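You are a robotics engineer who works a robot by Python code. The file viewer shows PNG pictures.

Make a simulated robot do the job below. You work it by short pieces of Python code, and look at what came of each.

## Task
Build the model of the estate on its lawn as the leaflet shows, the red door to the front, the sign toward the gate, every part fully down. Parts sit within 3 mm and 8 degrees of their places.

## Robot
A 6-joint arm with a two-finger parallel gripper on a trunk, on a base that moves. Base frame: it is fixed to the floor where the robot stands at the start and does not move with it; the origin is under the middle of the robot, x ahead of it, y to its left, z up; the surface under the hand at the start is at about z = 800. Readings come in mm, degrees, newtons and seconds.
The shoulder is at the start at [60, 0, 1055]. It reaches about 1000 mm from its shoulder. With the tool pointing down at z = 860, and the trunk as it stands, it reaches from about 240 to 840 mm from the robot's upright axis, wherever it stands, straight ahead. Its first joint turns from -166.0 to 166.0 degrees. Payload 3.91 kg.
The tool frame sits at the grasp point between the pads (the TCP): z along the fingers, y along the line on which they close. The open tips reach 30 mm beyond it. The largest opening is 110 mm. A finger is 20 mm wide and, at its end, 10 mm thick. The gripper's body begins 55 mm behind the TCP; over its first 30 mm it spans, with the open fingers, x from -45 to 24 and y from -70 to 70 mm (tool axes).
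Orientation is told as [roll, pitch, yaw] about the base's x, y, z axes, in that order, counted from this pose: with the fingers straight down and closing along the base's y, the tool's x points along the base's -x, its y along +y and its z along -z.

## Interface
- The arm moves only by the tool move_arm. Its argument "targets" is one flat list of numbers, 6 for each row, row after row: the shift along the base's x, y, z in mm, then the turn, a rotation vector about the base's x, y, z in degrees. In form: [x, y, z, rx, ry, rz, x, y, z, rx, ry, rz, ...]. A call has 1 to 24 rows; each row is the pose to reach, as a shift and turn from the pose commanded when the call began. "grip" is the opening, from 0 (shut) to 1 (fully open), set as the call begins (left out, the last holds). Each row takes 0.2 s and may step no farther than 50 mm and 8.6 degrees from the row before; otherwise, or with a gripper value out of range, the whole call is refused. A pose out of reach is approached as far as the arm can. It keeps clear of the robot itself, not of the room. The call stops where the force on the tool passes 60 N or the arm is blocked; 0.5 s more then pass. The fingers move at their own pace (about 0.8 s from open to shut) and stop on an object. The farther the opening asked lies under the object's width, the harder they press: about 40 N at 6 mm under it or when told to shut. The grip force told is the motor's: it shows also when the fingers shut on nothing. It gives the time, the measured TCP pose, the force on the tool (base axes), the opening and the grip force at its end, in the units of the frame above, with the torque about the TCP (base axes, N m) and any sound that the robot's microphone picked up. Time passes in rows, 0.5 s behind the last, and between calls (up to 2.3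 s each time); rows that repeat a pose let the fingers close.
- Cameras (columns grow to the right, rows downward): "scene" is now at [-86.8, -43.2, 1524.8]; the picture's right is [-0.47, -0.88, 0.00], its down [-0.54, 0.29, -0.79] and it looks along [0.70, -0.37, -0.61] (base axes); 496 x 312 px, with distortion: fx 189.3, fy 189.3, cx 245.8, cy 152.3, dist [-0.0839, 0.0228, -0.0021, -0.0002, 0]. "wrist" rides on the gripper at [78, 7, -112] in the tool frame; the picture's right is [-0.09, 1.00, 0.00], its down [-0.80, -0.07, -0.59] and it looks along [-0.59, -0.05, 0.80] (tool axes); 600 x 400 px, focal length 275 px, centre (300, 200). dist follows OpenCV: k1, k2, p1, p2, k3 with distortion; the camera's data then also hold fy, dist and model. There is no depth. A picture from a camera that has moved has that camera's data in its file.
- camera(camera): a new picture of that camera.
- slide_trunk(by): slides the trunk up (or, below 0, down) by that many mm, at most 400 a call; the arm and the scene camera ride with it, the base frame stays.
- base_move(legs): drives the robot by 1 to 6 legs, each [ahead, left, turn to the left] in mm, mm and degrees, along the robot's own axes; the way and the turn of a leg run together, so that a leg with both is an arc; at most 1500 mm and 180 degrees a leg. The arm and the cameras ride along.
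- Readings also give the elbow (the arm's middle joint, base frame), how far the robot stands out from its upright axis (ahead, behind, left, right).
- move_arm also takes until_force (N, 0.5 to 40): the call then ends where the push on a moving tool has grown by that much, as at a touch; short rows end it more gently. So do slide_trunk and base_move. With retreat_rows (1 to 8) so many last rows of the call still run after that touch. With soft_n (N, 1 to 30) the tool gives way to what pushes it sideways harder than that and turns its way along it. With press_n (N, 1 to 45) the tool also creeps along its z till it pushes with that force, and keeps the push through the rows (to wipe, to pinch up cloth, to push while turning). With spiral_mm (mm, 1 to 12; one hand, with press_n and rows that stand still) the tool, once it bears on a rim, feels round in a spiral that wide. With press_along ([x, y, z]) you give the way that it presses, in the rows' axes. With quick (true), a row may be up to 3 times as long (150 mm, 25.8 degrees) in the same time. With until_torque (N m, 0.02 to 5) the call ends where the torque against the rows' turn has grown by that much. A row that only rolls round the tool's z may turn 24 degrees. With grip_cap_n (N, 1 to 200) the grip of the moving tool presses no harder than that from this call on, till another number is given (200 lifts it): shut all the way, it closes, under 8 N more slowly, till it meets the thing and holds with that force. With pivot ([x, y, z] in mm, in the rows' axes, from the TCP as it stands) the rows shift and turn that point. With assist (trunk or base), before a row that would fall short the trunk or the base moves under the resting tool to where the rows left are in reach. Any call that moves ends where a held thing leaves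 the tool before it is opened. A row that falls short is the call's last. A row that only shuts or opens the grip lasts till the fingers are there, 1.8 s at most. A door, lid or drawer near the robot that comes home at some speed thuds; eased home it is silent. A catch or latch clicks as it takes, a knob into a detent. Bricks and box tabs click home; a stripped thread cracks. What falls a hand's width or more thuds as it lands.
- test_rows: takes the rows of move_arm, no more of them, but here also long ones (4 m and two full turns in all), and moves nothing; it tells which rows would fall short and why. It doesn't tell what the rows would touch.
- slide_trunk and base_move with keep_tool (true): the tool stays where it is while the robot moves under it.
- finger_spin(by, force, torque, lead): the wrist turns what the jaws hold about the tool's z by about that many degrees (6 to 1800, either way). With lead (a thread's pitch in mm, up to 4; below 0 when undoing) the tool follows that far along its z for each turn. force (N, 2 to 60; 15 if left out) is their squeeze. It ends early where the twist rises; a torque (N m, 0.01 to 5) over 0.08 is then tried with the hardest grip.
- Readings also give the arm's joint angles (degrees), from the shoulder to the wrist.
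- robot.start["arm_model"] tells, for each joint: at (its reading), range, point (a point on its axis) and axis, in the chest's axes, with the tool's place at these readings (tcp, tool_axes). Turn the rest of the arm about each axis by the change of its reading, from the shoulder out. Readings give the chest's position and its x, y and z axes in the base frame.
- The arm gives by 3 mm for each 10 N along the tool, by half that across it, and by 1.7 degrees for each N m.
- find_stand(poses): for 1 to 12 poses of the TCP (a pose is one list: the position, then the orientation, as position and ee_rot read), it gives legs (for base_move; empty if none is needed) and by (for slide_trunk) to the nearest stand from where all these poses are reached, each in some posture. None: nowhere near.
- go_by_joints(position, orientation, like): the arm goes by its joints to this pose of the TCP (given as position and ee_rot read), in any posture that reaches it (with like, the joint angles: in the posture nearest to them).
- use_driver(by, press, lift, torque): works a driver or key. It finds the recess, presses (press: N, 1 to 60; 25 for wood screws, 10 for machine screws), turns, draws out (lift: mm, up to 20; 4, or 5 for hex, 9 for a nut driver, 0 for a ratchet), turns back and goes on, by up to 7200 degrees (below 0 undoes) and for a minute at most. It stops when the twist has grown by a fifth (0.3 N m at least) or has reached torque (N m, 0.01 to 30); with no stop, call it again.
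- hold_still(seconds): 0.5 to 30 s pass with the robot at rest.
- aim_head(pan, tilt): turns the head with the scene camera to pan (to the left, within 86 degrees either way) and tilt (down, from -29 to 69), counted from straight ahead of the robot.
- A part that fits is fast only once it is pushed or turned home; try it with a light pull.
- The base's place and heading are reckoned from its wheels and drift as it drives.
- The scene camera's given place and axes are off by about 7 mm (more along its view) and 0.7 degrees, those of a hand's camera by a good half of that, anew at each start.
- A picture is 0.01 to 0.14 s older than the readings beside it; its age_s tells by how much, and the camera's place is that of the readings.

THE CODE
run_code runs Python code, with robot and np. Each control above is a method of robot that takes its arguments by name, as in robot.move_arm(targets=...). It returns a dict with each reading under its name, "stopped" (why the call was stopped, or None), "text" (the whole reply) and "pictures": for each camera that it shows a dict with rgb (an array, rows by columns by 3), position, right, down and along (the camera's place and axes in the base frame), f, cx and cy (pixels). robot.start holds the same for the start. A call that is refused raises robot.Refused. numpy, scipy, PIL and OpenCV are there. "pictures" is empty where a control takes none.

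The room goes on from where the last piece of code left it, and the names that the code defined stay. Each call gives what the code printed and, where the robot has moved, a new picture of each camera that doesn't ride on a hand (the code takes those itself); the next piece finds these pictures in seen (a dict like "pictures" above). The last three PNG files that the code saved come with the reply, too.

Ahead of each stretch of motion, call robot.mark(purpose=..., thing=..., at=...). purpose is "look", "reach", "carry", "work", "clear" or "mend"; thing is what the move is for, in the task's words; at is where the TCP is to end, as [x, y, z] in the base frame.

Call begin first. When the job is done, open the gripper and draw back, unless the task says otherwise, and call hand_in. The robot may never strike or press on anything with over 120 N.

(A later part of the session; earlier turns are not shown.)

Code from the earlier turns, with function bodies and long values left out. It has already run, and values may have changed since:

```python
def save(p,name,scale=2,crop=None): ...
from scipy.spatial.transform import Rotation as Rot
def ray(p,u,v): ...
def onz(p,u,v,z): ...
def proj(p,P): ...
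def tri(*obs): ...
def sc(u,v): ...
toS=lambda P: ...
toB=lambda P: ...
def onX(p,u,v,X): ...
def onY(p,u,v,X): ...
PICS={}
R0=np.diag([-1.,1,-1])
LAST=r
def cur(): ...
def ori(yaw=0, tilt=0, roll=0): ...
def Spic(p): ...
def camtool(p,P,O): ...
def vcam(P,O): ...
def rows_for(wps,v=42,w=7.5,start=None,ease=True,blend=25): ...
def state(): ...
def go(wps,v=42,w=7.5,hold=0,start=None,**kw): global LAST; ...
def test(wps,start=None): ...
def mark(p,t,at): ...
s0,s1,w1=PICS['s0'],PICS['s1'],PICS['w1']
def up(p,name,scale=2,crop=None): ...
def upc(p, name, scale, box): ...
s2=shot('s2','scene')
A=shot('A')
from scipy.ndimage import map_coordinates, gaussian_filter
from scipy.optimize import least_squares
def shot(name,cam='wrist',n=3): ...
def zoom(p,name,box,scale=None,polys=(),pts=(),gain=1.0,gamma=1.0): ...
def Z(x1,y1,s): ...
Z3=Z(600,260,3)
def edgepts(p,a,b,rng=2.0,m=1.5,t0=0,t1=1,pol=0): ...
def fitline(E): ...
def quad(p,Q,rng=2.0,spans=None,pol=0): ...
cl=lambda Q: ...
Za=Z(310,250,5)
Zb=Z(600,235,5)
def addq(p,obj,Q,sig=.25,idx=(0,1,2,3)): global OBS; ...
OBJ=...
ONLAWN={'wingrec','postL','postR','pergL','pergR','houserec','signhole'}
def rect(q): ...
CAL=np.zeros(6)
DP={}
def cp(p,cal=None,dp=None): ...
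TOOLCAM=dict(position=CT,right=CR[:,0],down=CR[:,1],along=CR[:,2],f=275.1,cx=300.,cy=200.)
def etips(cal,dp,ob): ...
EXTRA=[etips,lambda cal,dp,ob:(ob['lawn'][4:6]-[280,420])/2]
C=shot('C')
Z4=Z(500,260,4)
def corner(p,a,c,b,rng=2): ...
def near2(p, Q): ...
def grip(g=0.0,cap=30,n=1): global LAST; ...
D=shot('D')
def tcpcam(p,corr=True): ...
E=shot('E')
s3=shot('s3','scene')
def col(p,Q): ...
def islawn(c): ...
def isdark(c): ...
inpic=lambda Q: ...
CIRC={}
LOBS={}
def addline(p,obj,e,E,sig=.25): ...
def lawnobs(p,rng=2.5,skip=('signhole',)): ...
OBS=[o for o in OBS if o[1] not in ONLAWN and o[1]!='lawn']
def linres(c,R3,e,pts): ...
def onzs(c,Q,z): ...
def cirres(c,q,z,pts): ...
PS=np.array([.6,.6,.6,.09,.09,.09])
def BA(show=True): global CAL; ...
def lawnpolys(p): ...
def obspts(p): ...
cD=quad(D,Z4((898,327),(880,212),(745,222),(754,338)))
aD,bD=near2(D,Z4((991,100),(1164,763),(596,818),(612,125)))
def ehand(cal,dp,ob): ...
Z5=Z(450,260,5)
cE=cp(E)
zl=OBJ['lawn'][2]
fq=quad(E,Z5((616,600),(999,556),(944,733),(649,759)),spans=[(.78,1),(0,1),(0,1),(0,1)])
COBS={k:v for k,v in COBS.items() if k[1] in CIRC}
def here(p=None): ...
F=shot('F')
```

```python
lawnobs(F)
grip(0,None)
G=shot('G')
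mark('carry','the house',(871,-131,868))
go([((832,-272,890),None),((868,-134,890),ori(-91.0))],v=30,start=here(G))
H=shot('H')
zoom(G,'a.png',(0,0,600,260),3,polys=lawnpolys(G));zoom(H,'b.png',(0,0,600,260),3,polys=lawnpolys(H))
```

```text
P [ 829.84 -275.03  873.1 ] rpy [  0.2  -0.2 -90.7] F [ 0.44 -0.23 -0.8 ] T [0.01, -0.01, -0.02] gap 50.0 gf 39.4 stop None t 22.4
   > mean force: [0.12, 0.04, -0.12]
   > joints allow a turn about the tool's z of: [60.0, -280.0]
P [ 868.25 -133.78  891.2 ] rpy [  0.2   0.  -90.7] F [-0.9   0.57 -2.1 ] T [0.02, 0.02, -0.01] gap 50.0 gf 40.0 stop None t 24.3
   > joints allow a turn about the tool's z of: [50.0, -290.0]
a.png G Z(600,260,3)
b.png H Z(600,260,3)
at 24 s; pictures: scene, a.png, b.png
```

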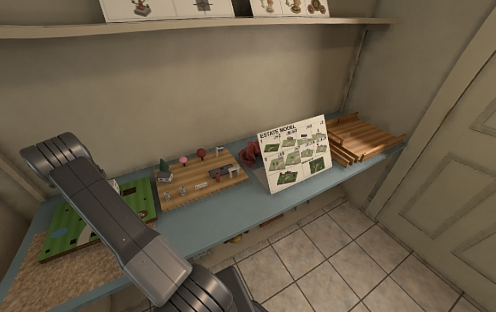

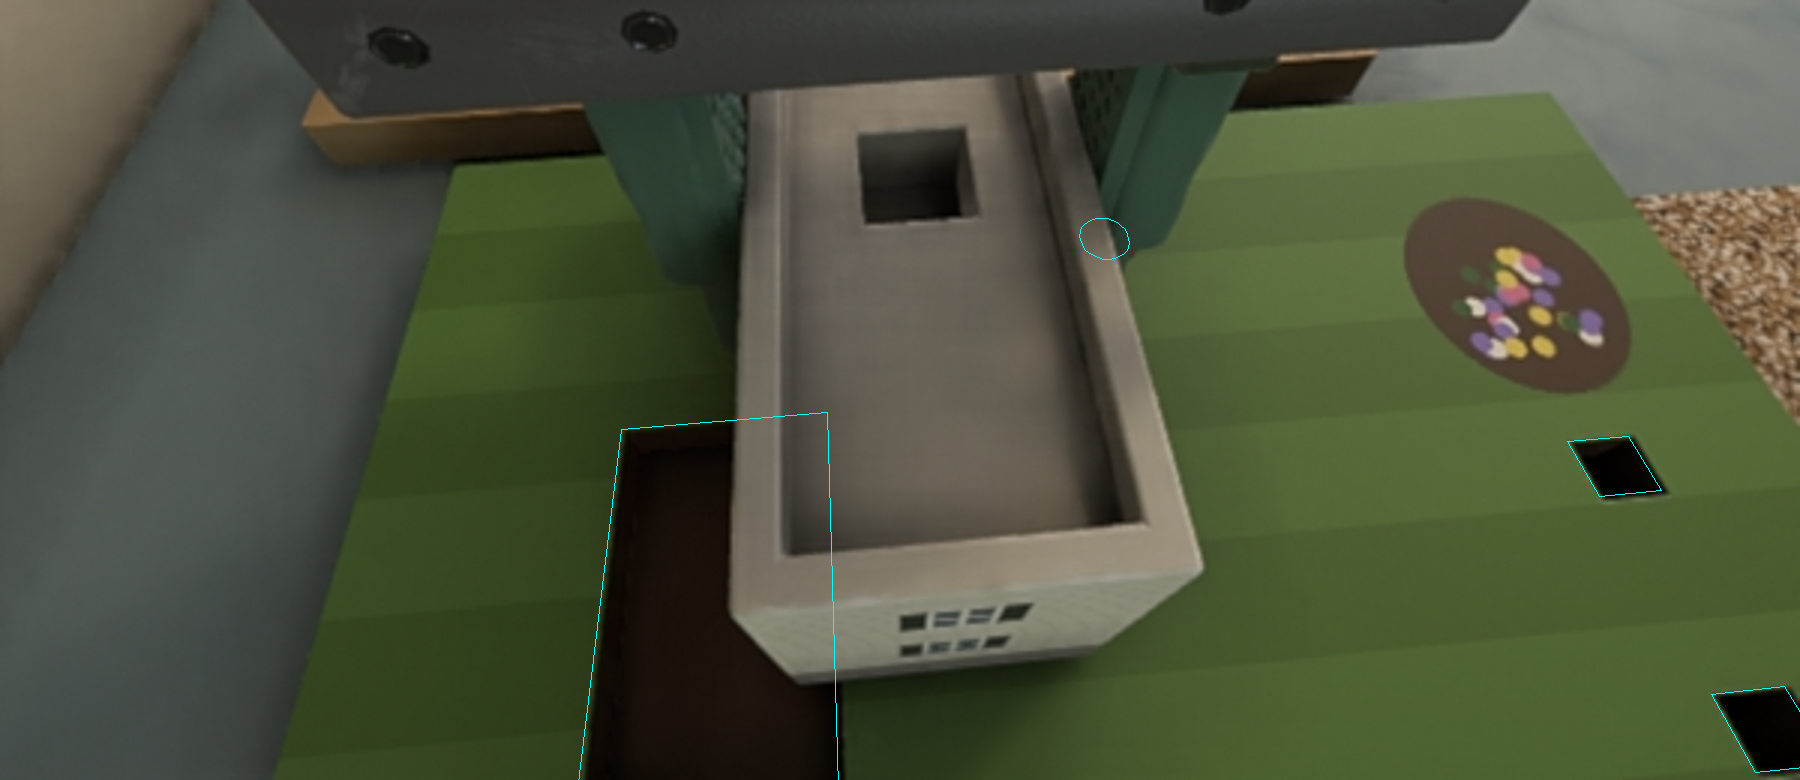

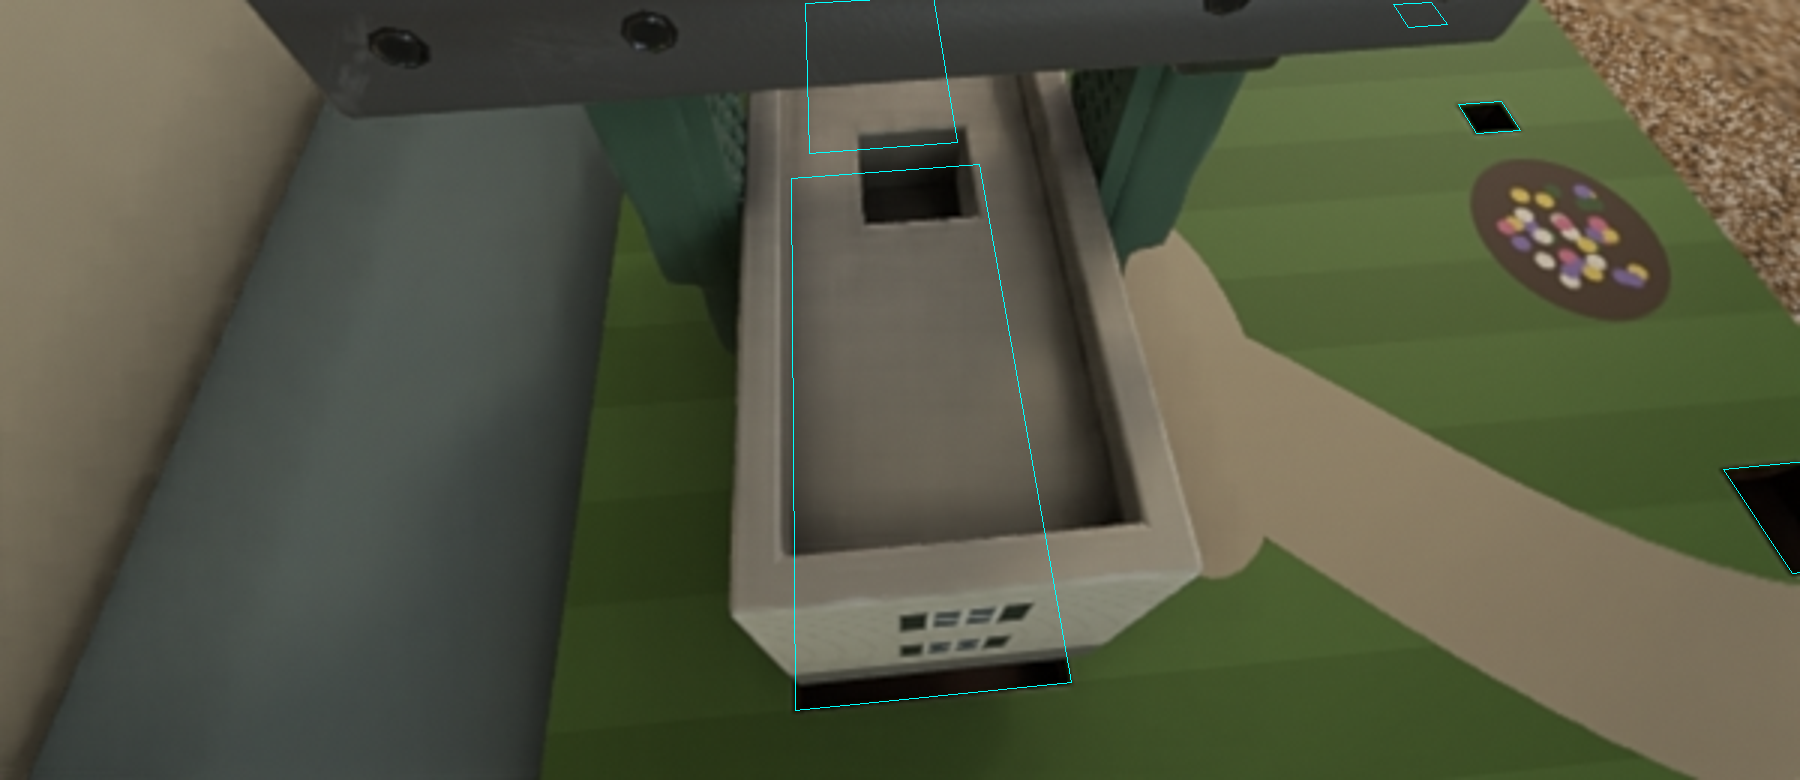

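```python
lawnobs(G,3);lawnobs(H);BA()
def totool(p,X):
    P,O=tcpcam(p); return (np.atleast_2d(X)-P)@(O.as_matrix()@R0)
def fromtool(PO,X): return np.atleast_2d(X)@(PO[1].as_matrix()@R0).T+PO[0]
zl=OBJ['lawn'][2]; tc=cp(TOOLCAM)
print(tcpcam(G)[0],tcpcam(G)[1].as_euler('xyz',degrees=True),tcpcam(H)[0],tcpcam(H)[1].as_euler('xyz',degrees=True))
cH=quad(H,Z3((981,216),(966,126),(858,133),(864,224)));aH,bH=near2(H,Z3((1068,80),(1204,570),(730,612),(750,100)))
for dz in (-17,-16,-15): 
    t=onzs(tc,np.array([aH,bH]),dz)[0]; hh=onzs(tc,cH,dz+7.3)[0]; print(dz,t.ravel(),t[1,1]-t[0,1],hh.mean(0),t[:,0].mean()-hh[:,0].mean())
Eb=edgepts(G,*Z3((850,681),(1085,659)));print(totool(G,onzs(cp(G),Eb[::25],zl)[0]))
zoom(H,'a.png',(190,10,370,90),8,polys=lawnpolys(H),gamma=.7)
```

```text
cal [-1.57  1.49 -0.84 -0.34 -0.04  0.02] sd [0.55 0.26 0.69 0.08 0.08 0.1 ] rms 0.7131467109959694
A [-0.02 -0.11  0.37 -0.03 -0.03  0.  ]
B [ 0.71  0.27 -0.1  -0.01 -0.04 -0.03]
C [-0.3  -0.09  0.23 -0.02  0.   -0.04]
E [ 0.03  0.09  0.2   0.02 -0.01  0.05]
F [-0.41 -0.41 -0.4  -0.02  0.01  0.02]
G [ 0.62 -0.16  0.32  0.01 -0.04  0.  ]
H [-0.08  0.2  -0.06  0.    0.05 -0.04]
w1 [-0.44  0.18 -0.61  0.07  0.08  0.02]
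hole0 [ 795.31 -541.09  874.47   -1.1    17.12   17.21] [0.44 0.51 0.91 0.27]
house0 [ 795.66 -541.27  881.83   -0.96   49.31  120.18] [0.44 0.51 0.91 0.14]
houserec [ 870.85 -131.12  824.58   -1.     50.97  120.65] [0.43 0.61 0.84 0.11]
lawn [ 801.15 -120.02  824.57   -1.    279.04  419.97] [0.49 0.74 0.83 0.11]
pergL [ 699.94 -192.08  824.56   -1.     12.81   10.57] [0.45 0.58 0.83 0.12]
pergR [ 699.21 -234.    824.57   -1.     12.64   10.73] [0.42 0.56 0.83 0.12]
postL [693.14 -12.18 824.57  -1.    20.55  20.14] [0.67 0.85 0.84 0.12]
postR [691.95 -84.14 824.55  -1.    20.59  20.31] [0.57 0.72 0.83 0.12]
pot0 [ 733.48 -643.54  870.37   -1.29   10.     10.03] [0.51 0.59 0.97 0.68]
wingrec [ 869.12 -229.96  824.57   -1.     40.93   60.78] [0.38 0.53 0.84 0.12]
firhole [ 783.14 -294.46    5.59]
pinkhole [797.79 -24.81   5.71]
redhole [883.76  38.8    5.24]
[ 830.26 -274.63  874.01] [  0.08  -0.11 -90.74] [ 868.55 -134.36  890.89] [  0.16   0.14 -90.86]
-17 [ 60.49 -24.57 -17.    60.51  24.99 -17.  ] 49.5672476713934 [ 0.98 -0.21 -9.7 ] 59.51732381283735
-16 [ 60.32 -24.92 -16.    60.34  25.17 -16.  ] 50.09467270237392 [ 0.24 -0.3  -8.7 ] 60.092744970910545
-15 [ 60.15 -25.27 -15.    60.17  25.35 -15.  ] 50.622097733354444 [-0.51 -0.38 -7.7 ] 60.66816612898374
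[[ 60.77  15.62  49.36]
 [ 60.87   9.36  49.35]
 [ 60.92   3.09  49.34]
 [ 60.75  -3.22  49.33]
 [ 60.79  -9.55  49.32]
 [ 60.89 -15.9   49.31]
 [ 60.89 -22.28  49.31]]
a.png H Z(370,90,8)
at 24 s; pictures: a.png
```

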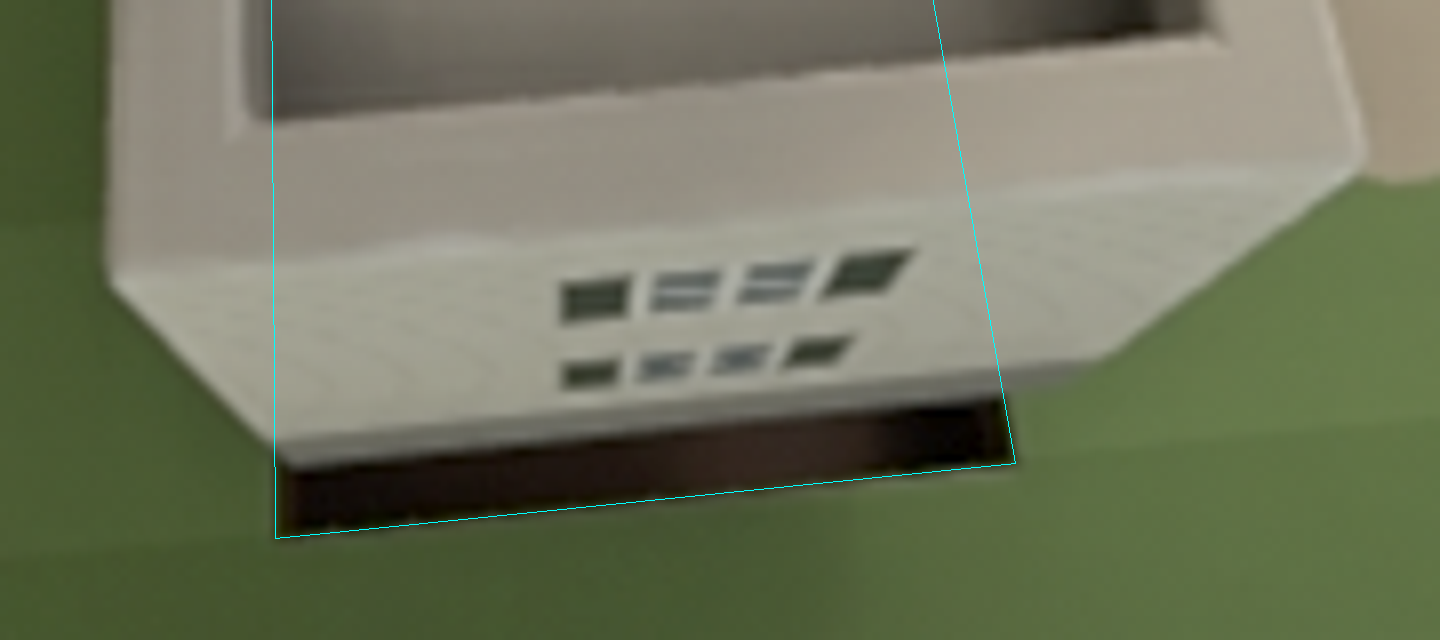

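```python
go([((870.85,-131.6,882),ori(-91.0)),((870.85,-131.6,862),None)],v=5,start=here(H),until_force=7)
I=shot('I'); lawnobs(I); print(tcpcam(I)[0])
zoom(I,'a.png',(0,0,600,260),3,polys=lawnpolys(I))
```

```text
P [ 870.9  -131.95  872.2 ] rpy [ -0.3   0.  -90.9] F [-1.7   0.54 -2.2 ] T [0.01, 0.14, 0.06] gap 50.0 gf 39.9 stop stopped in row 7: the force on the tool changed by as much as was asked; the commanded pose now lies on the row's line, as far along as the tool got t 26.1
   > joints allow a turn about the tool's z of: [50.0, -290.0]
   > stopped in row 7: the force on the tool changed by as much as was asked; the commanded pose now lies on the row's line, as far along as the tool got
[ 871.71 -130.6   872.4 ]
a.png I Z(600,260,3)
at 26 s; pictures: scene, a.png
```

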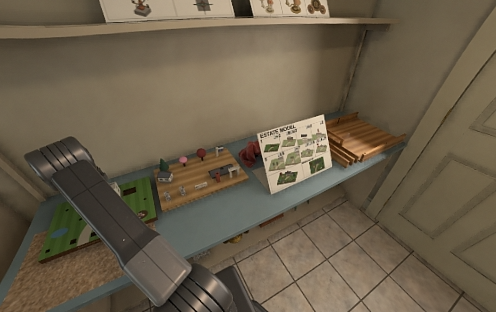

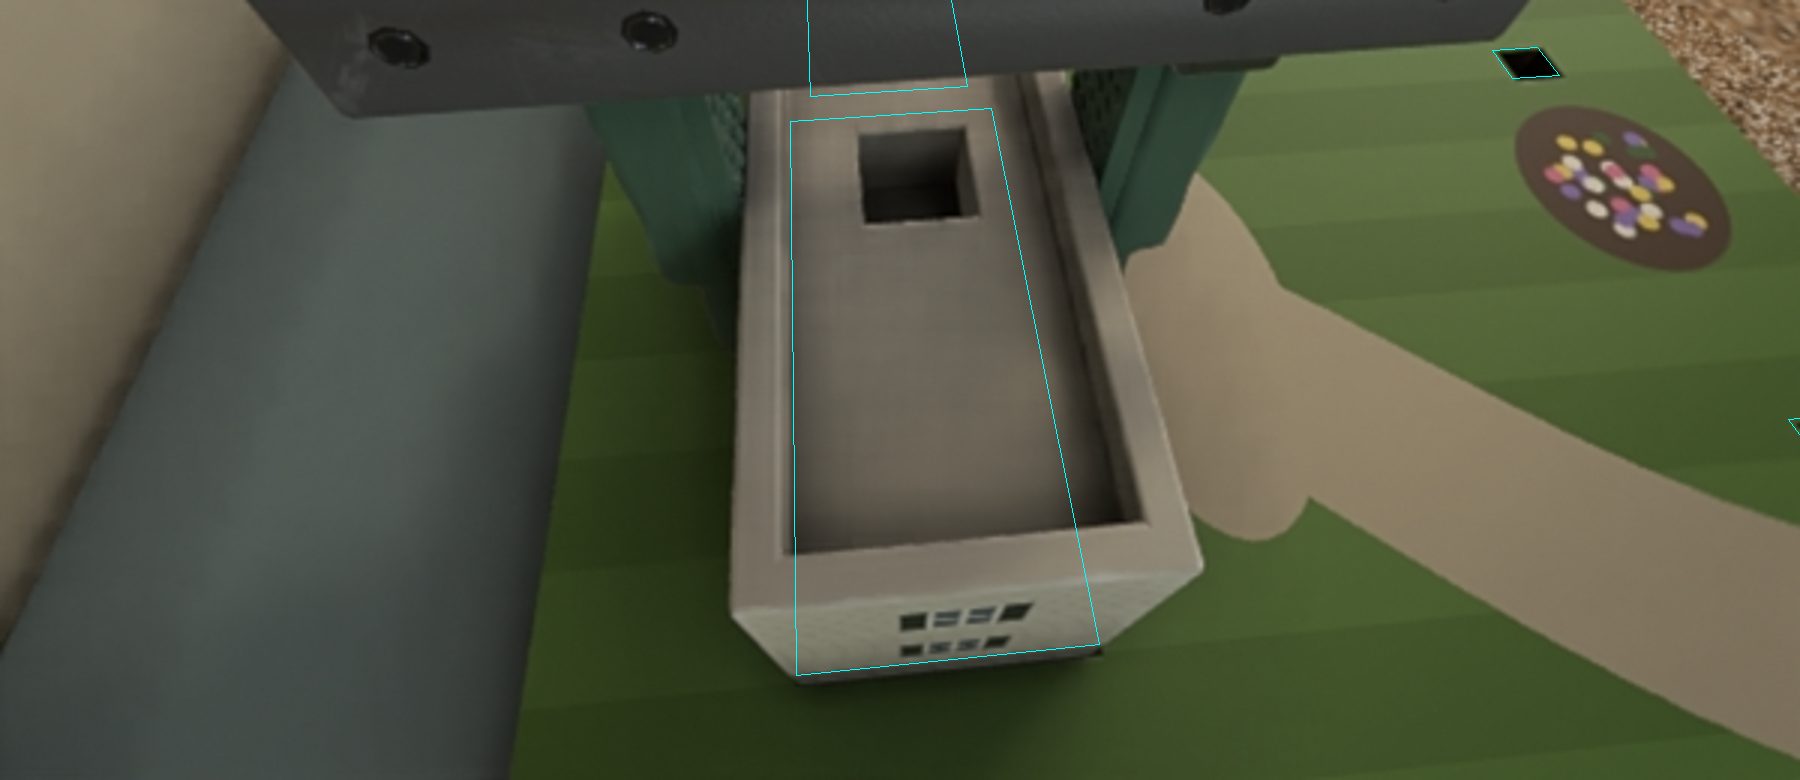

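```python
def loc(p,rng=3,skip=('signhole',),extra=None):
    zl=OBJ['lawn'][2]
    for it in range(2):
        lawnobs(p,rng if it==0 else 1.8,skip)
        L=[(k,v) for k,v in LOBS.items() if k[0]==p['name']]; Cc=[(k,v) for k,v in COBS.items() if k[0]==p['name']]; Ob=[o for o in OBS if o[0]==p['name']]
        def f(dp):
            c=cp(p,None,dp)
            return np.concatenate([dp/PS]+[linres(c,rect(OBJ[k[1]]),k[2],v[0])/v[1] for k,v in L]+[cirres(c,CIRC[k[1]],zl,v)/.4 for k,v in Cc]+[(proj(c,rect(OBJ[b])[i])[0]-uv)/s for a,b,i,uv,s in Ob])
        s=least_squares(f,np.zeros(6),loss='soft_l1',f_scale=2); DP[p['name']]=s.x
    P,O=tcpcam(p); print('loc',p['name'],len(L),len(Cc),'dp',s.x,'rms %.2f'%np.sqrt(np.mean(s.fun**2)),'tcp',P,O.as_euler('xyz',degrees=True))
loc(I,4)
def rel(d,v=5,**kw):
    P,O=cur(); return go([(P+np.array(d,float),None)],v=v,**kw)
mark('work','the house',(871,-131,866))
rel((-0.3,0,-12),v=4,until_force=12)
J=shot('J');loc(J,4)
zoom(J,'a.png',(190,10,370,90),8,polys=lawnpolys(J),gamma=.7)
```

```text
loc I 1 0 dp [-0.51  0.01 -0.18  0.01  0.03 -0.01] rms 0.36 tcp [ 871.11 -130.58  872.21] [ -0.33   0.08 -90.93]
P [ 870.72 -132.08  861.6 ] rpy [ -0.3   0.1 -90.9] F [-5.39  1.48  1.7 ] T [0.01, 0.11, 0.1] gap 50.0 gf 40.2 stop None t 27.2
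   > joints allow a turn about the tool's z of: [50.0, -290.0]
loc J 1 0 dp [-0.51  0.01 -0.19  0.    0.03 -0.01] rms 0.36 tcp [ 871.49 -130.85  861.9 ] [ -0.34   0.15 -90.98]
a.png J Z(370,90,8)
at 27 s; pictures: scene, a.png
```

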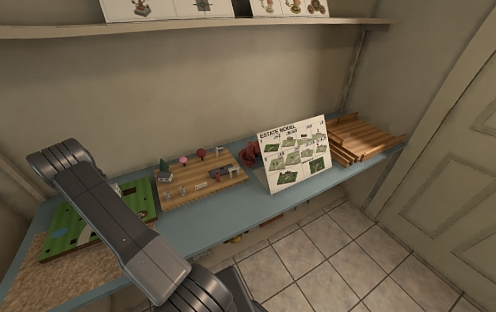

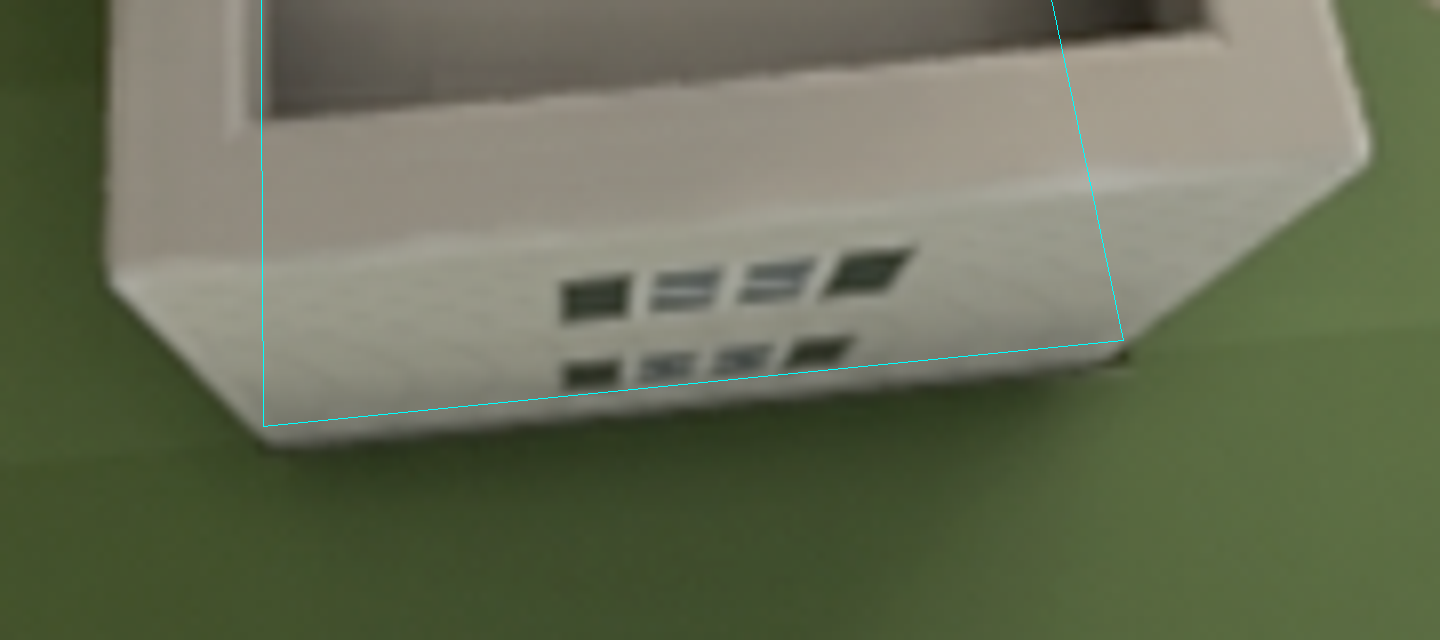

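```python
def fuse(p):
    if 'raw' in p or 'tcp' not in p or 'dist' in p: return
    P1,O1=p['tcp']; P2,O2=tcpcam(p,False); p['raw']=(P2,O2)
    v=vcam((P1+P2)/2,Rot.concatenate([O1,O2]).mean()); 
    for k in ('position','right','down','along'): p[k]=v[k]
    return P2-P1
for k,p in PICS.items():
    d=fuse(p)
    if d is not None: print(k,d)
_shot=shot
def shot(name,cam='wrist',n=3):
    p=_shot(name,cam,n); fuse(p); return p
rel((-0.8,0.2,-5),v=3,until_force=10)
K=shot('K'); print(tcpcam(K)[0],tcpcam(J,False)[0])
for D_ in (LOBS,COBS):
    for k in [k for k in D_ if k[0] in 'IJ']: del D_[k]
BA()
```

```text
w1 [ 0.45  0.23 -0.46]
leaf1 [ 0.88 -0.35 -0.74]
A [-0.04 -0.18  0.06]
B [0.51 0.15 1.18]
C [ 2.06  1.73 -1.2 ]
D [ 1.84  1.8  -0.86]
E [ 2.52 -0.02 -1.61]
F [ 0.99 -1.21 -0.12]
G [-0.28  0.54  0.61]
H [ 0.54 -0.8  -0.25]
I [0.81 1.35 0.2 ]
J [1.36 1.21 0.49]
P [ 870.67 -131.78  861.3 ] rpy [ -0.1  -0.1 -90.9] F [-3.59 -0.36 -0.1 ] T [-0.12, 0.06, 0.05] gap 50.0 gf 40.0 stop stopped in row 3: the force on the tool changed by as much as was asked; the commanded pose now lies on the row's line, as far along as the tool got t 28.7
   > joints allow a turn about the tool's z of: [50.0, -290.0]
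   > stopped in row 3: the force on the tool changed by as much as was asked; the commanded pose now lies on the row's line, as far along as the tool got
[ 872.   -131.47  861.75] [ 871.4  -131.47  861.85]
cal [-1.27  1.46 -0.95 -0.33 -0.04 -0.02] sd [0.56 0.26 0.7  0.08 0.08 0.11] rms 0.7229097875542608
A [-0.04 -0.07  0.4  -0.02 -0.03 -0.  ]
B [ 0.34  0.08  0.24 -0.05 -0.01 -0.01]
C [ 0.01  0.31 -0.12  0.01 -0.02 -0.05]
E [ 0.6   0.11 -0.3   0.03 -0.06  0.04]
F [-0.34 -0.95 -0.33 -0.03  0.01  0.03]
G [ 0.17  0.09  0.77  0.03  0.01 -0.  ]
H [-0.22  0.15 -0.06  0.01  0.04 -0.06]
w1 [-0.5   0.09 -0.53  0.06  0.06  0.06]
hole0 [ 794.63 -541.04  875.04   -1.05   17.08   17.17] [0.42 0.51 0.92 0.27]
house0 [ 794.97 -541.22  882.37   -0.91   49.19  119.88] [0.42 0.51 0.92 0.14]
houserec [ 870.4  -130.69  824.58   -0.95   51.05  120.89] [0.43 0.62 0.86 0.11]
lawn [ 800.66 -119.71  824.57   -0.95  279.38  420.54] [0.49 0.75 0.85 0.11]
pergL [ 699.38 -191.93  824.57   -0.95   12.83   10.57] [0.45 0.59 0.86 0.12]
pergR [ 698.69 -233.89  824.58   -0.95   12.64   10.75] [0.42 0.57 0.85 0.12]
postL [692.48 -11.76 824.57  -0.95  20.57  20.17] [0.68 0.85 0.86 0.12]
postR [691.32 -83.85 824.56  -0.95  20.61  20.37] [0.58 0.73 0.86 0.12]
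pot0 [ 732.99 -643.28  870.97   -1.26    9.98   10.01] [0.5  0.59 0.98 0.68]
wingrec [ 868.75 -229.7   824.57   -0.95   41.     60.86] [0.38 0.54 0.86 0.12]
firhole [ 782.72 -294.36    5.6 ]
pinkhole [797.25 -24.35   5.72]
redhole [883.27  39.41   5.25]
at 29 s; pictures: scene
```

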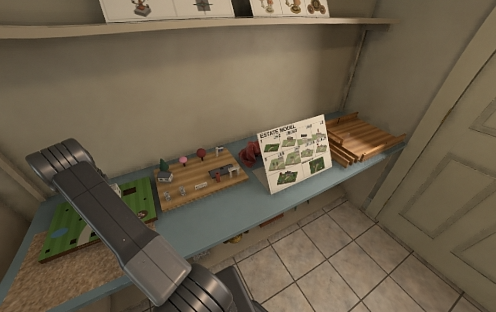

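```python
zt=816.5; c1=cp(w1); cA_=cp(A)
wb=onzs(c1,Za((108,273),(260,327)),zt)[0]; print(wb,np.linalg.norm(wb[0]-wb[1]))
print('A wing bottom FR,BR',onzs(cA_,Z3((103,650),(172,530)),zt)[0])
print('trunks fir,pink,red,sign',onzs(cA_,Z3((107,407),(385,300),(620,213),(793,152)),zt)[0])
for z in (850,855,860,865): print(z,onzs(c1,Za((106,203),(272,266),(140,122),(316,185)),z)[0][:,:2].ravel())
zoom(A,'a.png',(520,30,600,170),7);zoom(w1,'b.png',(235,175,305,245),14)
```

```text
[[ 863.91 -374.31  816.5 ]
 [ 835.45 -424.78  816.5 ]] 57.942876774380956
A wing bottom FR,BR [[ 833.88 -422.48  816.5 ]
 [ 867.98 -441.21  816.5 ]]
trunks fir,pink,red,sign [[ 938.81 -416.57  816.5 ]
 [ 937.74 -521.14  816.5 ]
 [ 934.44 -627.02  816.5 ]
 [ 929.56 -717.03  816.5 ]]
850 [ 869.89 -373.47  837.78 -425.38  905.68 -390.06  870.5  -447.14]
855 [ 865.98 -372.89  834.3  -424.1   901.29 -389.25  866.59 -445.57]
860 [ 862.07 -372.3   830.82 -422.83  896.9  -388.45  862.67 -444.  ]
865 [ 858.16 -371.72  827.34 -421.55  892.51 -387.64  858.75 -442.43]
a.png A Z(600,170,7)
b.png w1 Z(305,245,14)
at 29 s; pictures: a.png, b.png
```

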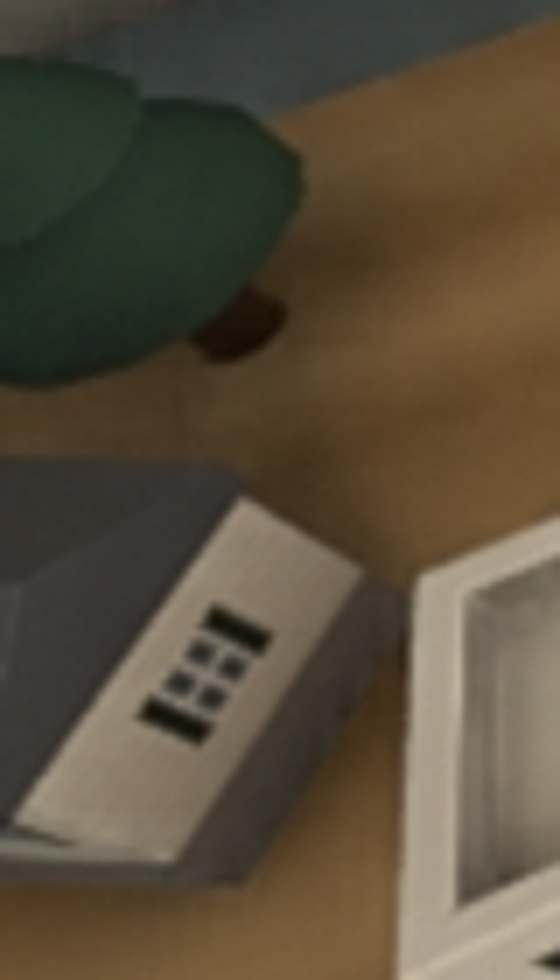

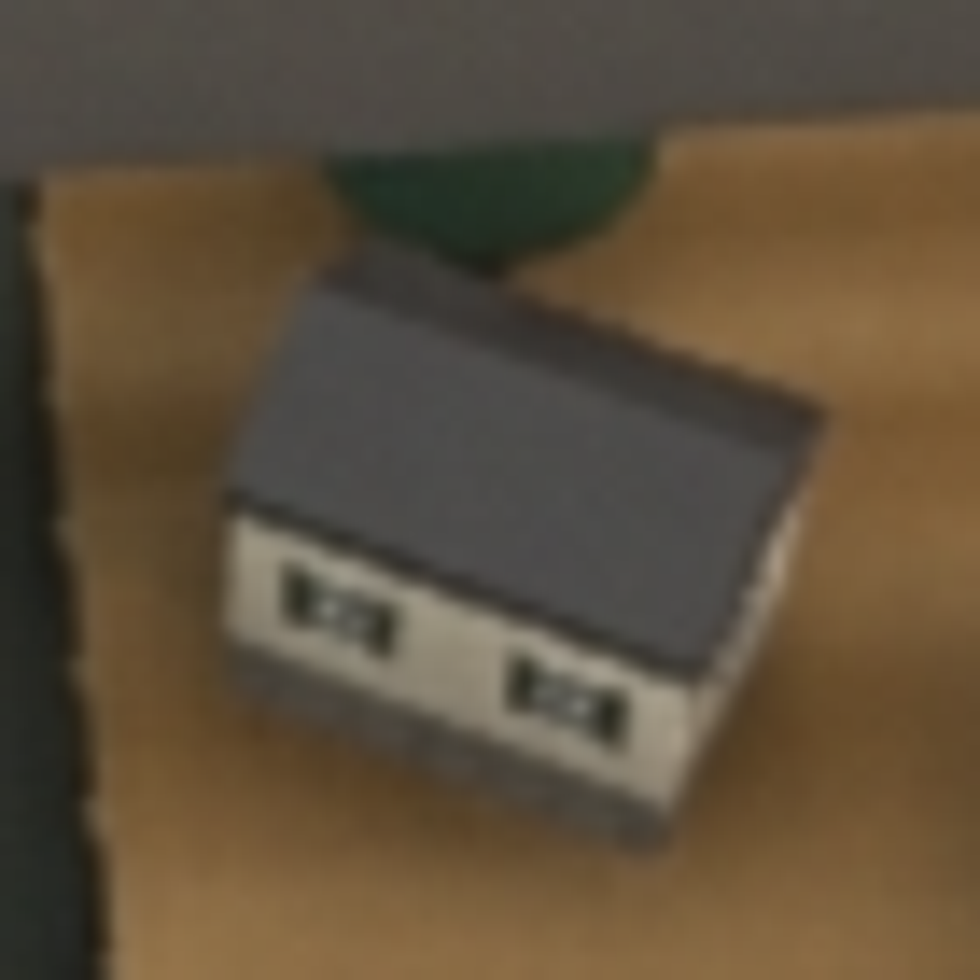

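```python
print('fir tip',onX(dict(s3,**{k:toB(s3[k]) for k in('position','right','down','along')}),100+548/9-.5,135+206/9-.5,930),onX(dict(s3,**{k:toB(s3[k]) for k in('position','right','down','along')}),100+758/9-.5,135+280/9-.5,930))
def release(g,wps,v=35,start=None,**kw):
    global LAST
    R=np.vstack([np.zeros(6),rows_for(wps,v,start=start)])
    LAST=robot.move_arm(targets=[float(x) for x in R.ravel()],grip=g/110.,**kw); state()
P,O=cur()
mark('clear','the house',(870,-135,935))
release(60,[((P[0]-.5,P[1],915),None),((868,-140,945),None)])
L=shot('L'); loc(L)
mark('reach','the wing',(866.7,-408.3,872))
go([((850,-280,950),ori(-105)),((866.7,-408.3,925),ori(-119.5))],start=here(L))
M=shot('M')
OBJ['house1']=np.array([870.4,-130.7,878.3,-.95,50,120]);OBJ['hole1']=np.array([870.4,-130.7,871,-.95,17.1,17.1])
OBJ['wing0']=np.array([866.7,-408.3,858,-29.5,44,62])
zoom(L,'a.png',(0,0,600,260),3,polys=lawnpolys(L)+[cl(proj(cp(L),rect(OBJ[k]))) for k in('house1','hole1')])
zoom(M,'b.png',(0,0,600,260),3,polys=[cl(proj(cp(M),rect(OBJ['wing0'])))])
```

```text
fir tip [ 930.   -407.86  910.21] [ 930.   -510.64  810.14]
P [ 868.9  -141.17  944.5 ] rpy [ -0.2  -0.1 -90.9] F [0.05 0.31 0.5 ] T [0.01, -0.03, -0.01] gap 60.0 gf 0.0 stop None t 30.6
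   > joints allow a turn about the tool's z of: [50.0, -290.0]
loc L 13 0 dp [-0.78  0.02 -0.15 -0.01  0.03 -0.01] rms 0.70 tcp [ 868.5  -141.23  944.6 ] [ -0.29  -0.16 -90.96]
P [ 866.83 -407.19  924.1 ] rpy [   0.1    0.3 -119.7] F [-1.74  0.13  1.4 ] T [-0.01, -0.01, -0.02] gap 60.0 gf 0.0 stop None t 32.7
   > joints allow a turn about the tool's z of: [40.0, -290.0]
a.png L Z(600,260,3)
b.png M Z(600,260,3)
at 33 s; pictures: scene, a.png, b.png
```

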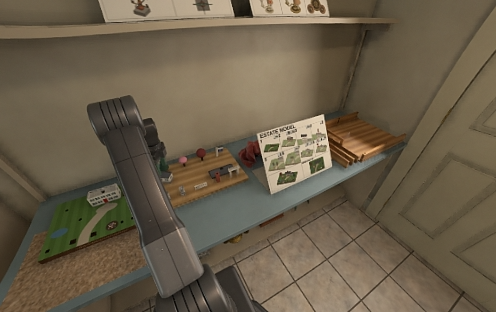

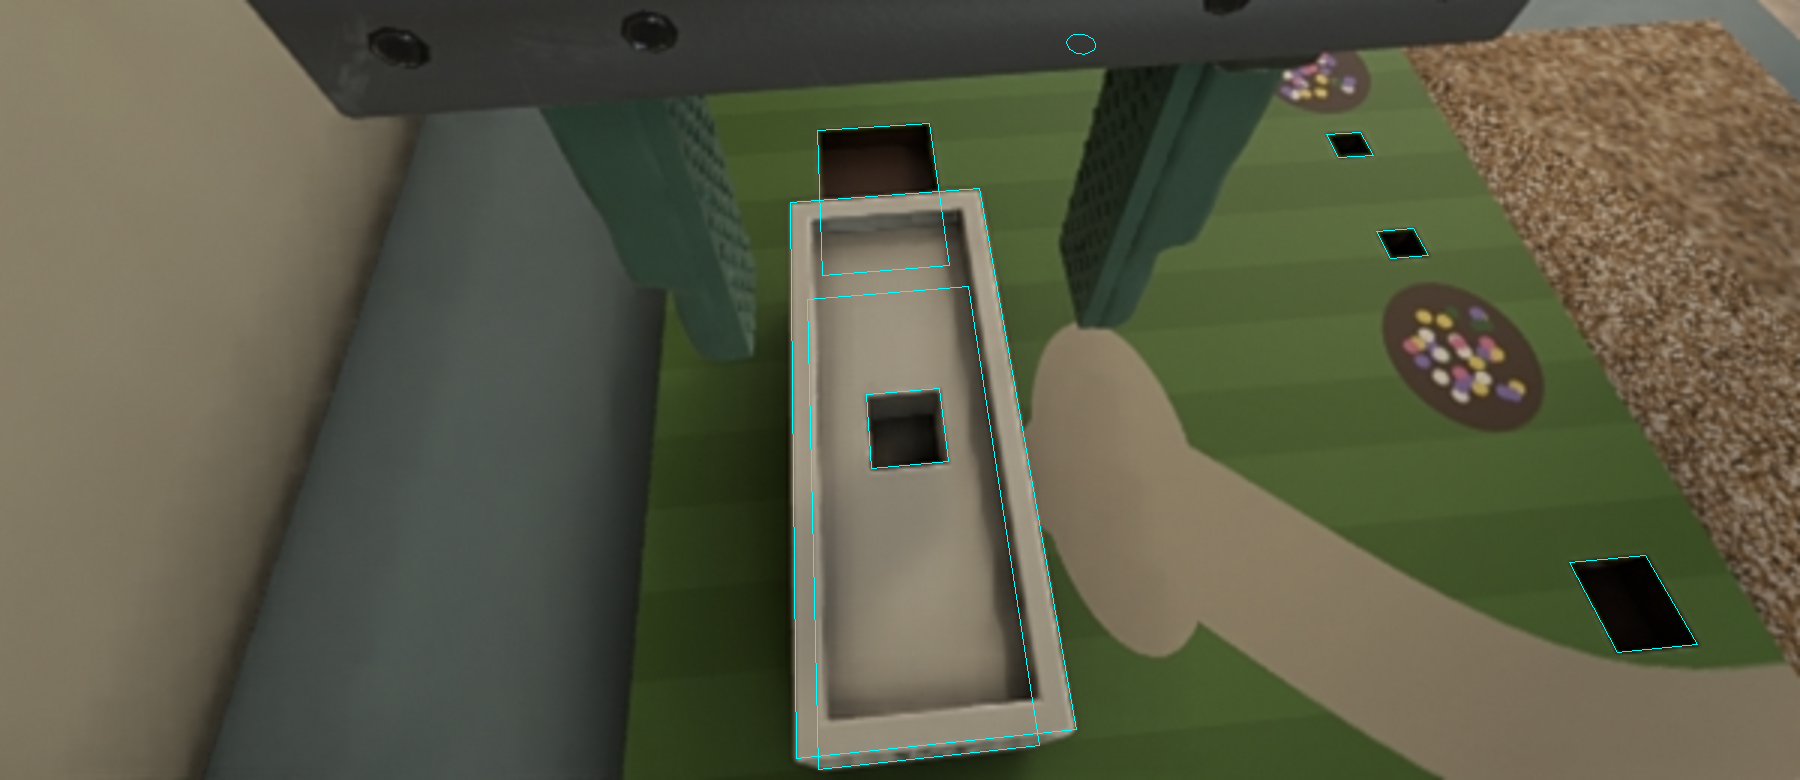

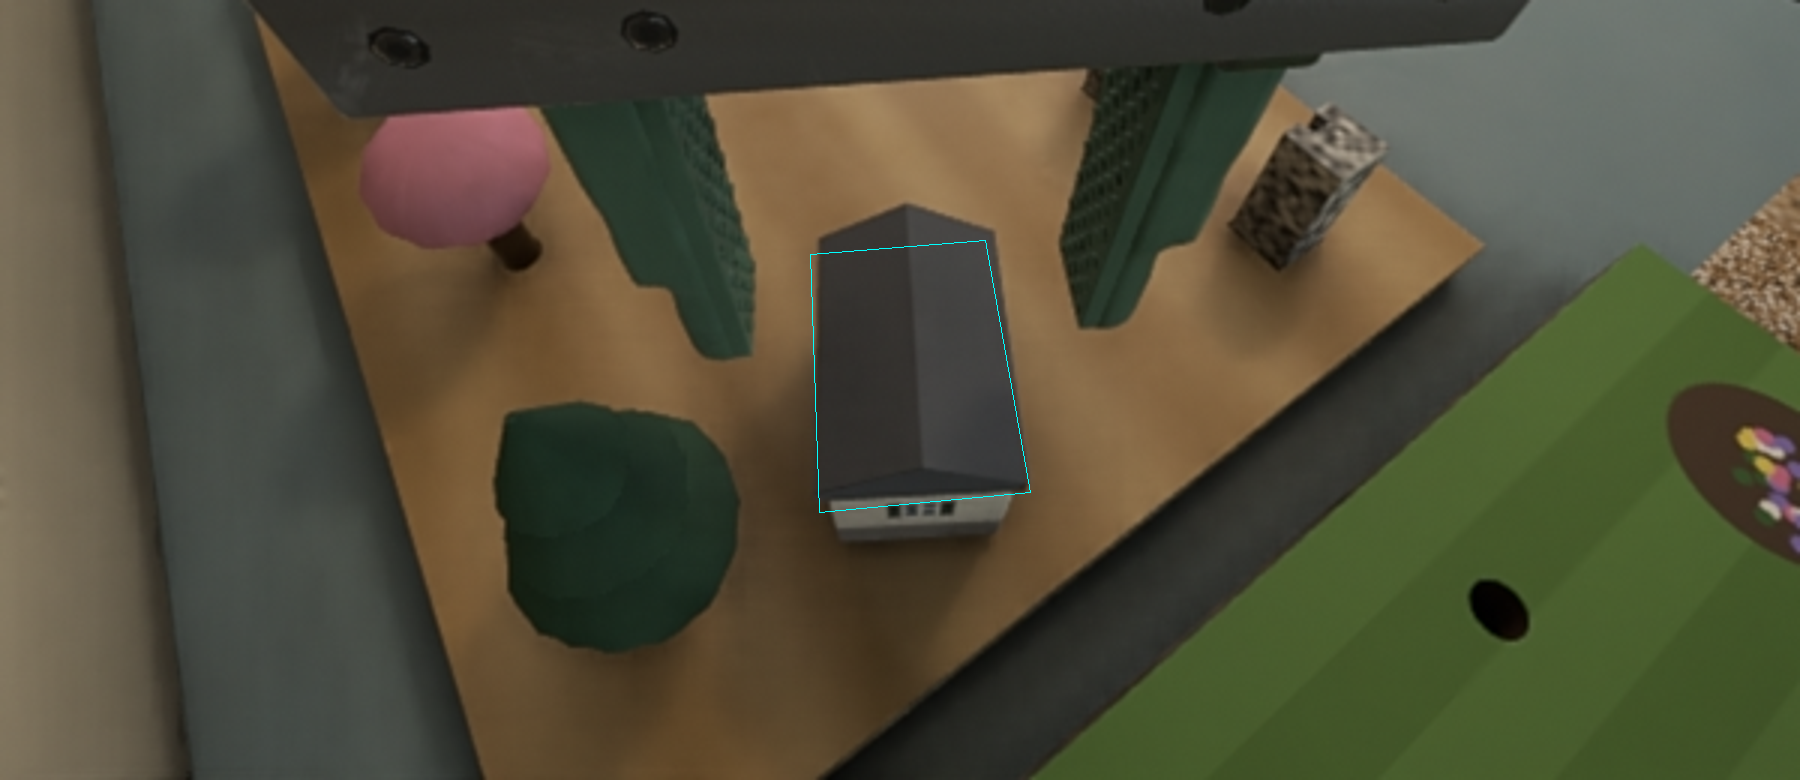

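```python
addq(L,'house1',quad(L,proj(cp(L),rect(OBJ['house1']))));addq(L,'hole1',quad(L,proj(cp(L),rect(OBJ['hole1']))))
loc(M)
hexM=quad(M,Z3((1028,485),(994,231),(907,203),(819,239),(818,490),(922,465)),rng=1.5)
addq(M,'wing0',hexM[[0,1,3,4]],.5)
Z14=Z(305,245,14); addq(w1,'wing0',Z14((222,492),(703,668),(832,411),(372,235)),.7,(0,1,2))
BA()
cM=cp(M)
for z in (870,873,876): t=onzs(cM,hexM[[2,5]],z)[0]; print(z,t.mean(0),np.linalg.norm(t[0]-t[1]),np.degrees(np.arctan2(-(t[1]-t[0])[0],(t[1]-t[0])[1])))
Eb=edgepts(M,*Z3((842,542),(992,537))); t=onzs(cM,Eb,zt)[0]; l=fitline(t[:,:2]); print(l,np.degrees(np.arctan(-l[0]/l[1])),l@np.r_[OBJ['wing0'][:2],1])
print('pink trunk',tri((cM,*Z3((521,253))[0]),(cp(A),*Z3((385,300))[0])))
zoom(M,'a.png',(240,60,350,200),7,polys=[cl(hexM),cl(proj(cM,rect(OBJ['wing0'])))],pts=Eb[::10],gamma=.8)
```

```text
loc M 2 1 dp [ 0.04 -0.14 -0.16 -0.03  0.03 -0.02] rms 1.87 tcp [ 867.12 -407.35  924.25] [   0.1     0.31 -119.8 ]
cal [-1.26  1.52 -0.95 -0.33 -0.05  0.01] sd [0.52 0.24 0.7  0.07 0.07 0.1 ] rms 0.691606523120491
A [-0.12 -0.05  0.41 -0.02 -0.02 -0.  ]
B [ 0.35  0.08  0.23 -0.04 -0.01 -0.01]
C [ 0.01  0.3  -0.15  0.01 -0.02 -0.05]
E [ 0.74  0.1  -0.29  0.04 -0.07  0.04]
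F [-0.22 -0.94 -0.28 -0.02  0.01  0.04]
G [ 0.28  0.1   0.83  0.04 -0.    0.  ]
H [-0.08  0.11 -0.02  0.    0.03 -0.04]
L [-0.55  0.1  -0.07 -0.01  0.03 -0.02]
M [ 0.07 -0.13 -0.07 -0.01  0.03 -0.01]
w1 [-0.43  0.15 -0.47  0.08  0.06  0.05]
hole0 [ 794.63 -541.05  875.02   -1.08   17.08   17.17] [0.41 0.5  0.91 0.27]
hole1 [ 870.78 -130.48  870.9    -0.49   17.15   16.98] [ 1.29 10.06 28.    0.42]
house0 [ 794.97 -541.23  882.35   -0.94   49.19  119.89] [0.41 0.49 0.91 0.13]
house1 [ 871.02 -130.38  878.31   -1.05   50.03  120.23] [ 1.1   8.66 23.14  0.13]
houserec [ 870.58 -130.73  824.71   -0.98   51.02  120.83] [0.39 0.58 0.81 0.1 ]
lawn [ 800.9  -119.63  824.69   -0.98  279.26  420.48] [0.43 0.69 0.8  0.1 ]
pergL [ 699.6  -191.87  824.69   -0.98   12.77   10.53] [0.41 0.54 0.81 0.11]
pergR [ 698.88 -233.8   824.7    -0.98   12.64   10.74] [0.38 0.52 0.81 0.11]
postL [692.78 -11.66 824.69  -0.98  20.57  20.18] [0.62 0.78 0.81 0.11]
postR [691.58 -83.7  824.68  -0.98  20.68  20.66] [0.52 0.64 0.81 0.11]
pot0 [ 732.93 -643.27  870.96   -1.29    9.98   10.01] [0.47 0.58 0.96 0.68]
wing0 [ 865.09 -409.67  861.59  -32.17   44.12   61.47] [0.45 0.56 1.12 0.3 ]
wingrec [ 868.89 -229.69  824.69   -0.97   40.94   60.82] [0.33 0.5  0.81 0.11]
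firhole [ 782.68 -294.35    6.15]
pinkhole [797.55 -24.32   5.72]
redhole [883.63  39.4    5.25]
870 [ 863.76 -412.12  870.  ] 63.615126593163325 -32.981753200073925
873 [ 864.63 -410.91  873.  ] 62.46444198414905 -32.98175320007387
876 [ 865.5 -409.7  876. ] 61.313757375134685 -32.98175320007386
[   0.53    0.85 -138.69] -31.852437738224346 -30.138900571209263
pink trunk (array([ 934.7 , -521.58,  818.52]), array([0.85, 0.85]))
a.png M Z(350,200,7)
at 33 s; pictures: a.png
```

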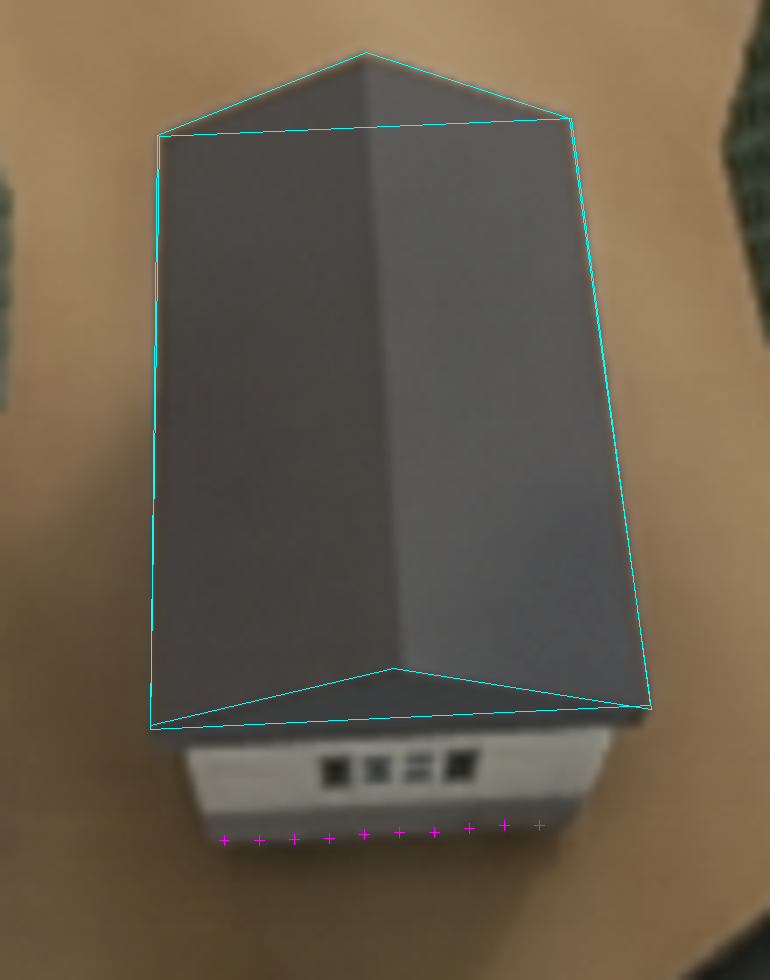

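```python
go([((865.1,-409.7,905),ori(-122.1)),((865.1,-409.7,871),None)],v=25,start=here(M))
grip(0,None)
N=shot('N'); loc(N)
mark('carry','the wing',(868.9,-229.7,867))
go([((864,-408,892),None),((860,-340,898),ori(-106)),((868.9,-236,892),ori(-91.0))],v=30,start=here(N))
O_=shot('O'); loc(O_)
zoom(N,'a.png',(0,0,600,260),3,polys=[cl(proj(cp(N),rect(OBJ['wing0'])))]+lawnpolys(N))
zoom(O_,'b.png',(0,0,600,260),3,polys=lawnpolys(O_)+[cl(proj(cp(O_),rect(OBJ[k]))) for k in('house1',)])
```

```text
P [ 863.65 -408.81  872.2 ] rpy [   0.2    0.  -121.7] F [ 0.15  0.33 -1.2 ] T [0.03, -0.04, -0.02] gap 60.0 gf 0.2 stop None t 33.9
   > joints allow a turn about the tool's z of: [40.0, -300.0]
P [ 863.66 -408.91  872.4 ] rpy [   0.1   -0.1 -121.7] F [ 0.54 -0.22 -0.4 ] T [0.04, 0.03, 0.01] gap 43.0 gf 40.0 stop None t 35.1
   > mean force: [-0.09, 0.22, -0.28]
   > joints allow a turn about the tool's z of: [40.0, -300.0]
loc N 1 1 dp [ 0.04 -0.18 -0.24 -0.02 -0.02 -0.05] rms 0.59 tcp [ 864.03 -409.17  872.21] [   0.04   -0.1  -121.85]
P [ 870.86 -236.42  890.3 ] rpy [  0.1   0.3 -91.2] F [-0.3  -0.05  0.  ] T [0.01, 0.0, -0.02] gap 43.0 gf 40.2 stop None t 37.2
   > joints allow a turn about the tool's z of: [60.0, -280.0]
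loc O 11 0 dp [ 0.5   0.39  0.32 -0.04  0.1  -0.08] rms 0.63 tcp [ 871.31 -235.8   890.06] [ -0.03   0.23 -91.26]
a.png N Z(600,260,3)
b.png O Z(600,260,3)
at 37 s; pictures: scene, a.png, b.png
```

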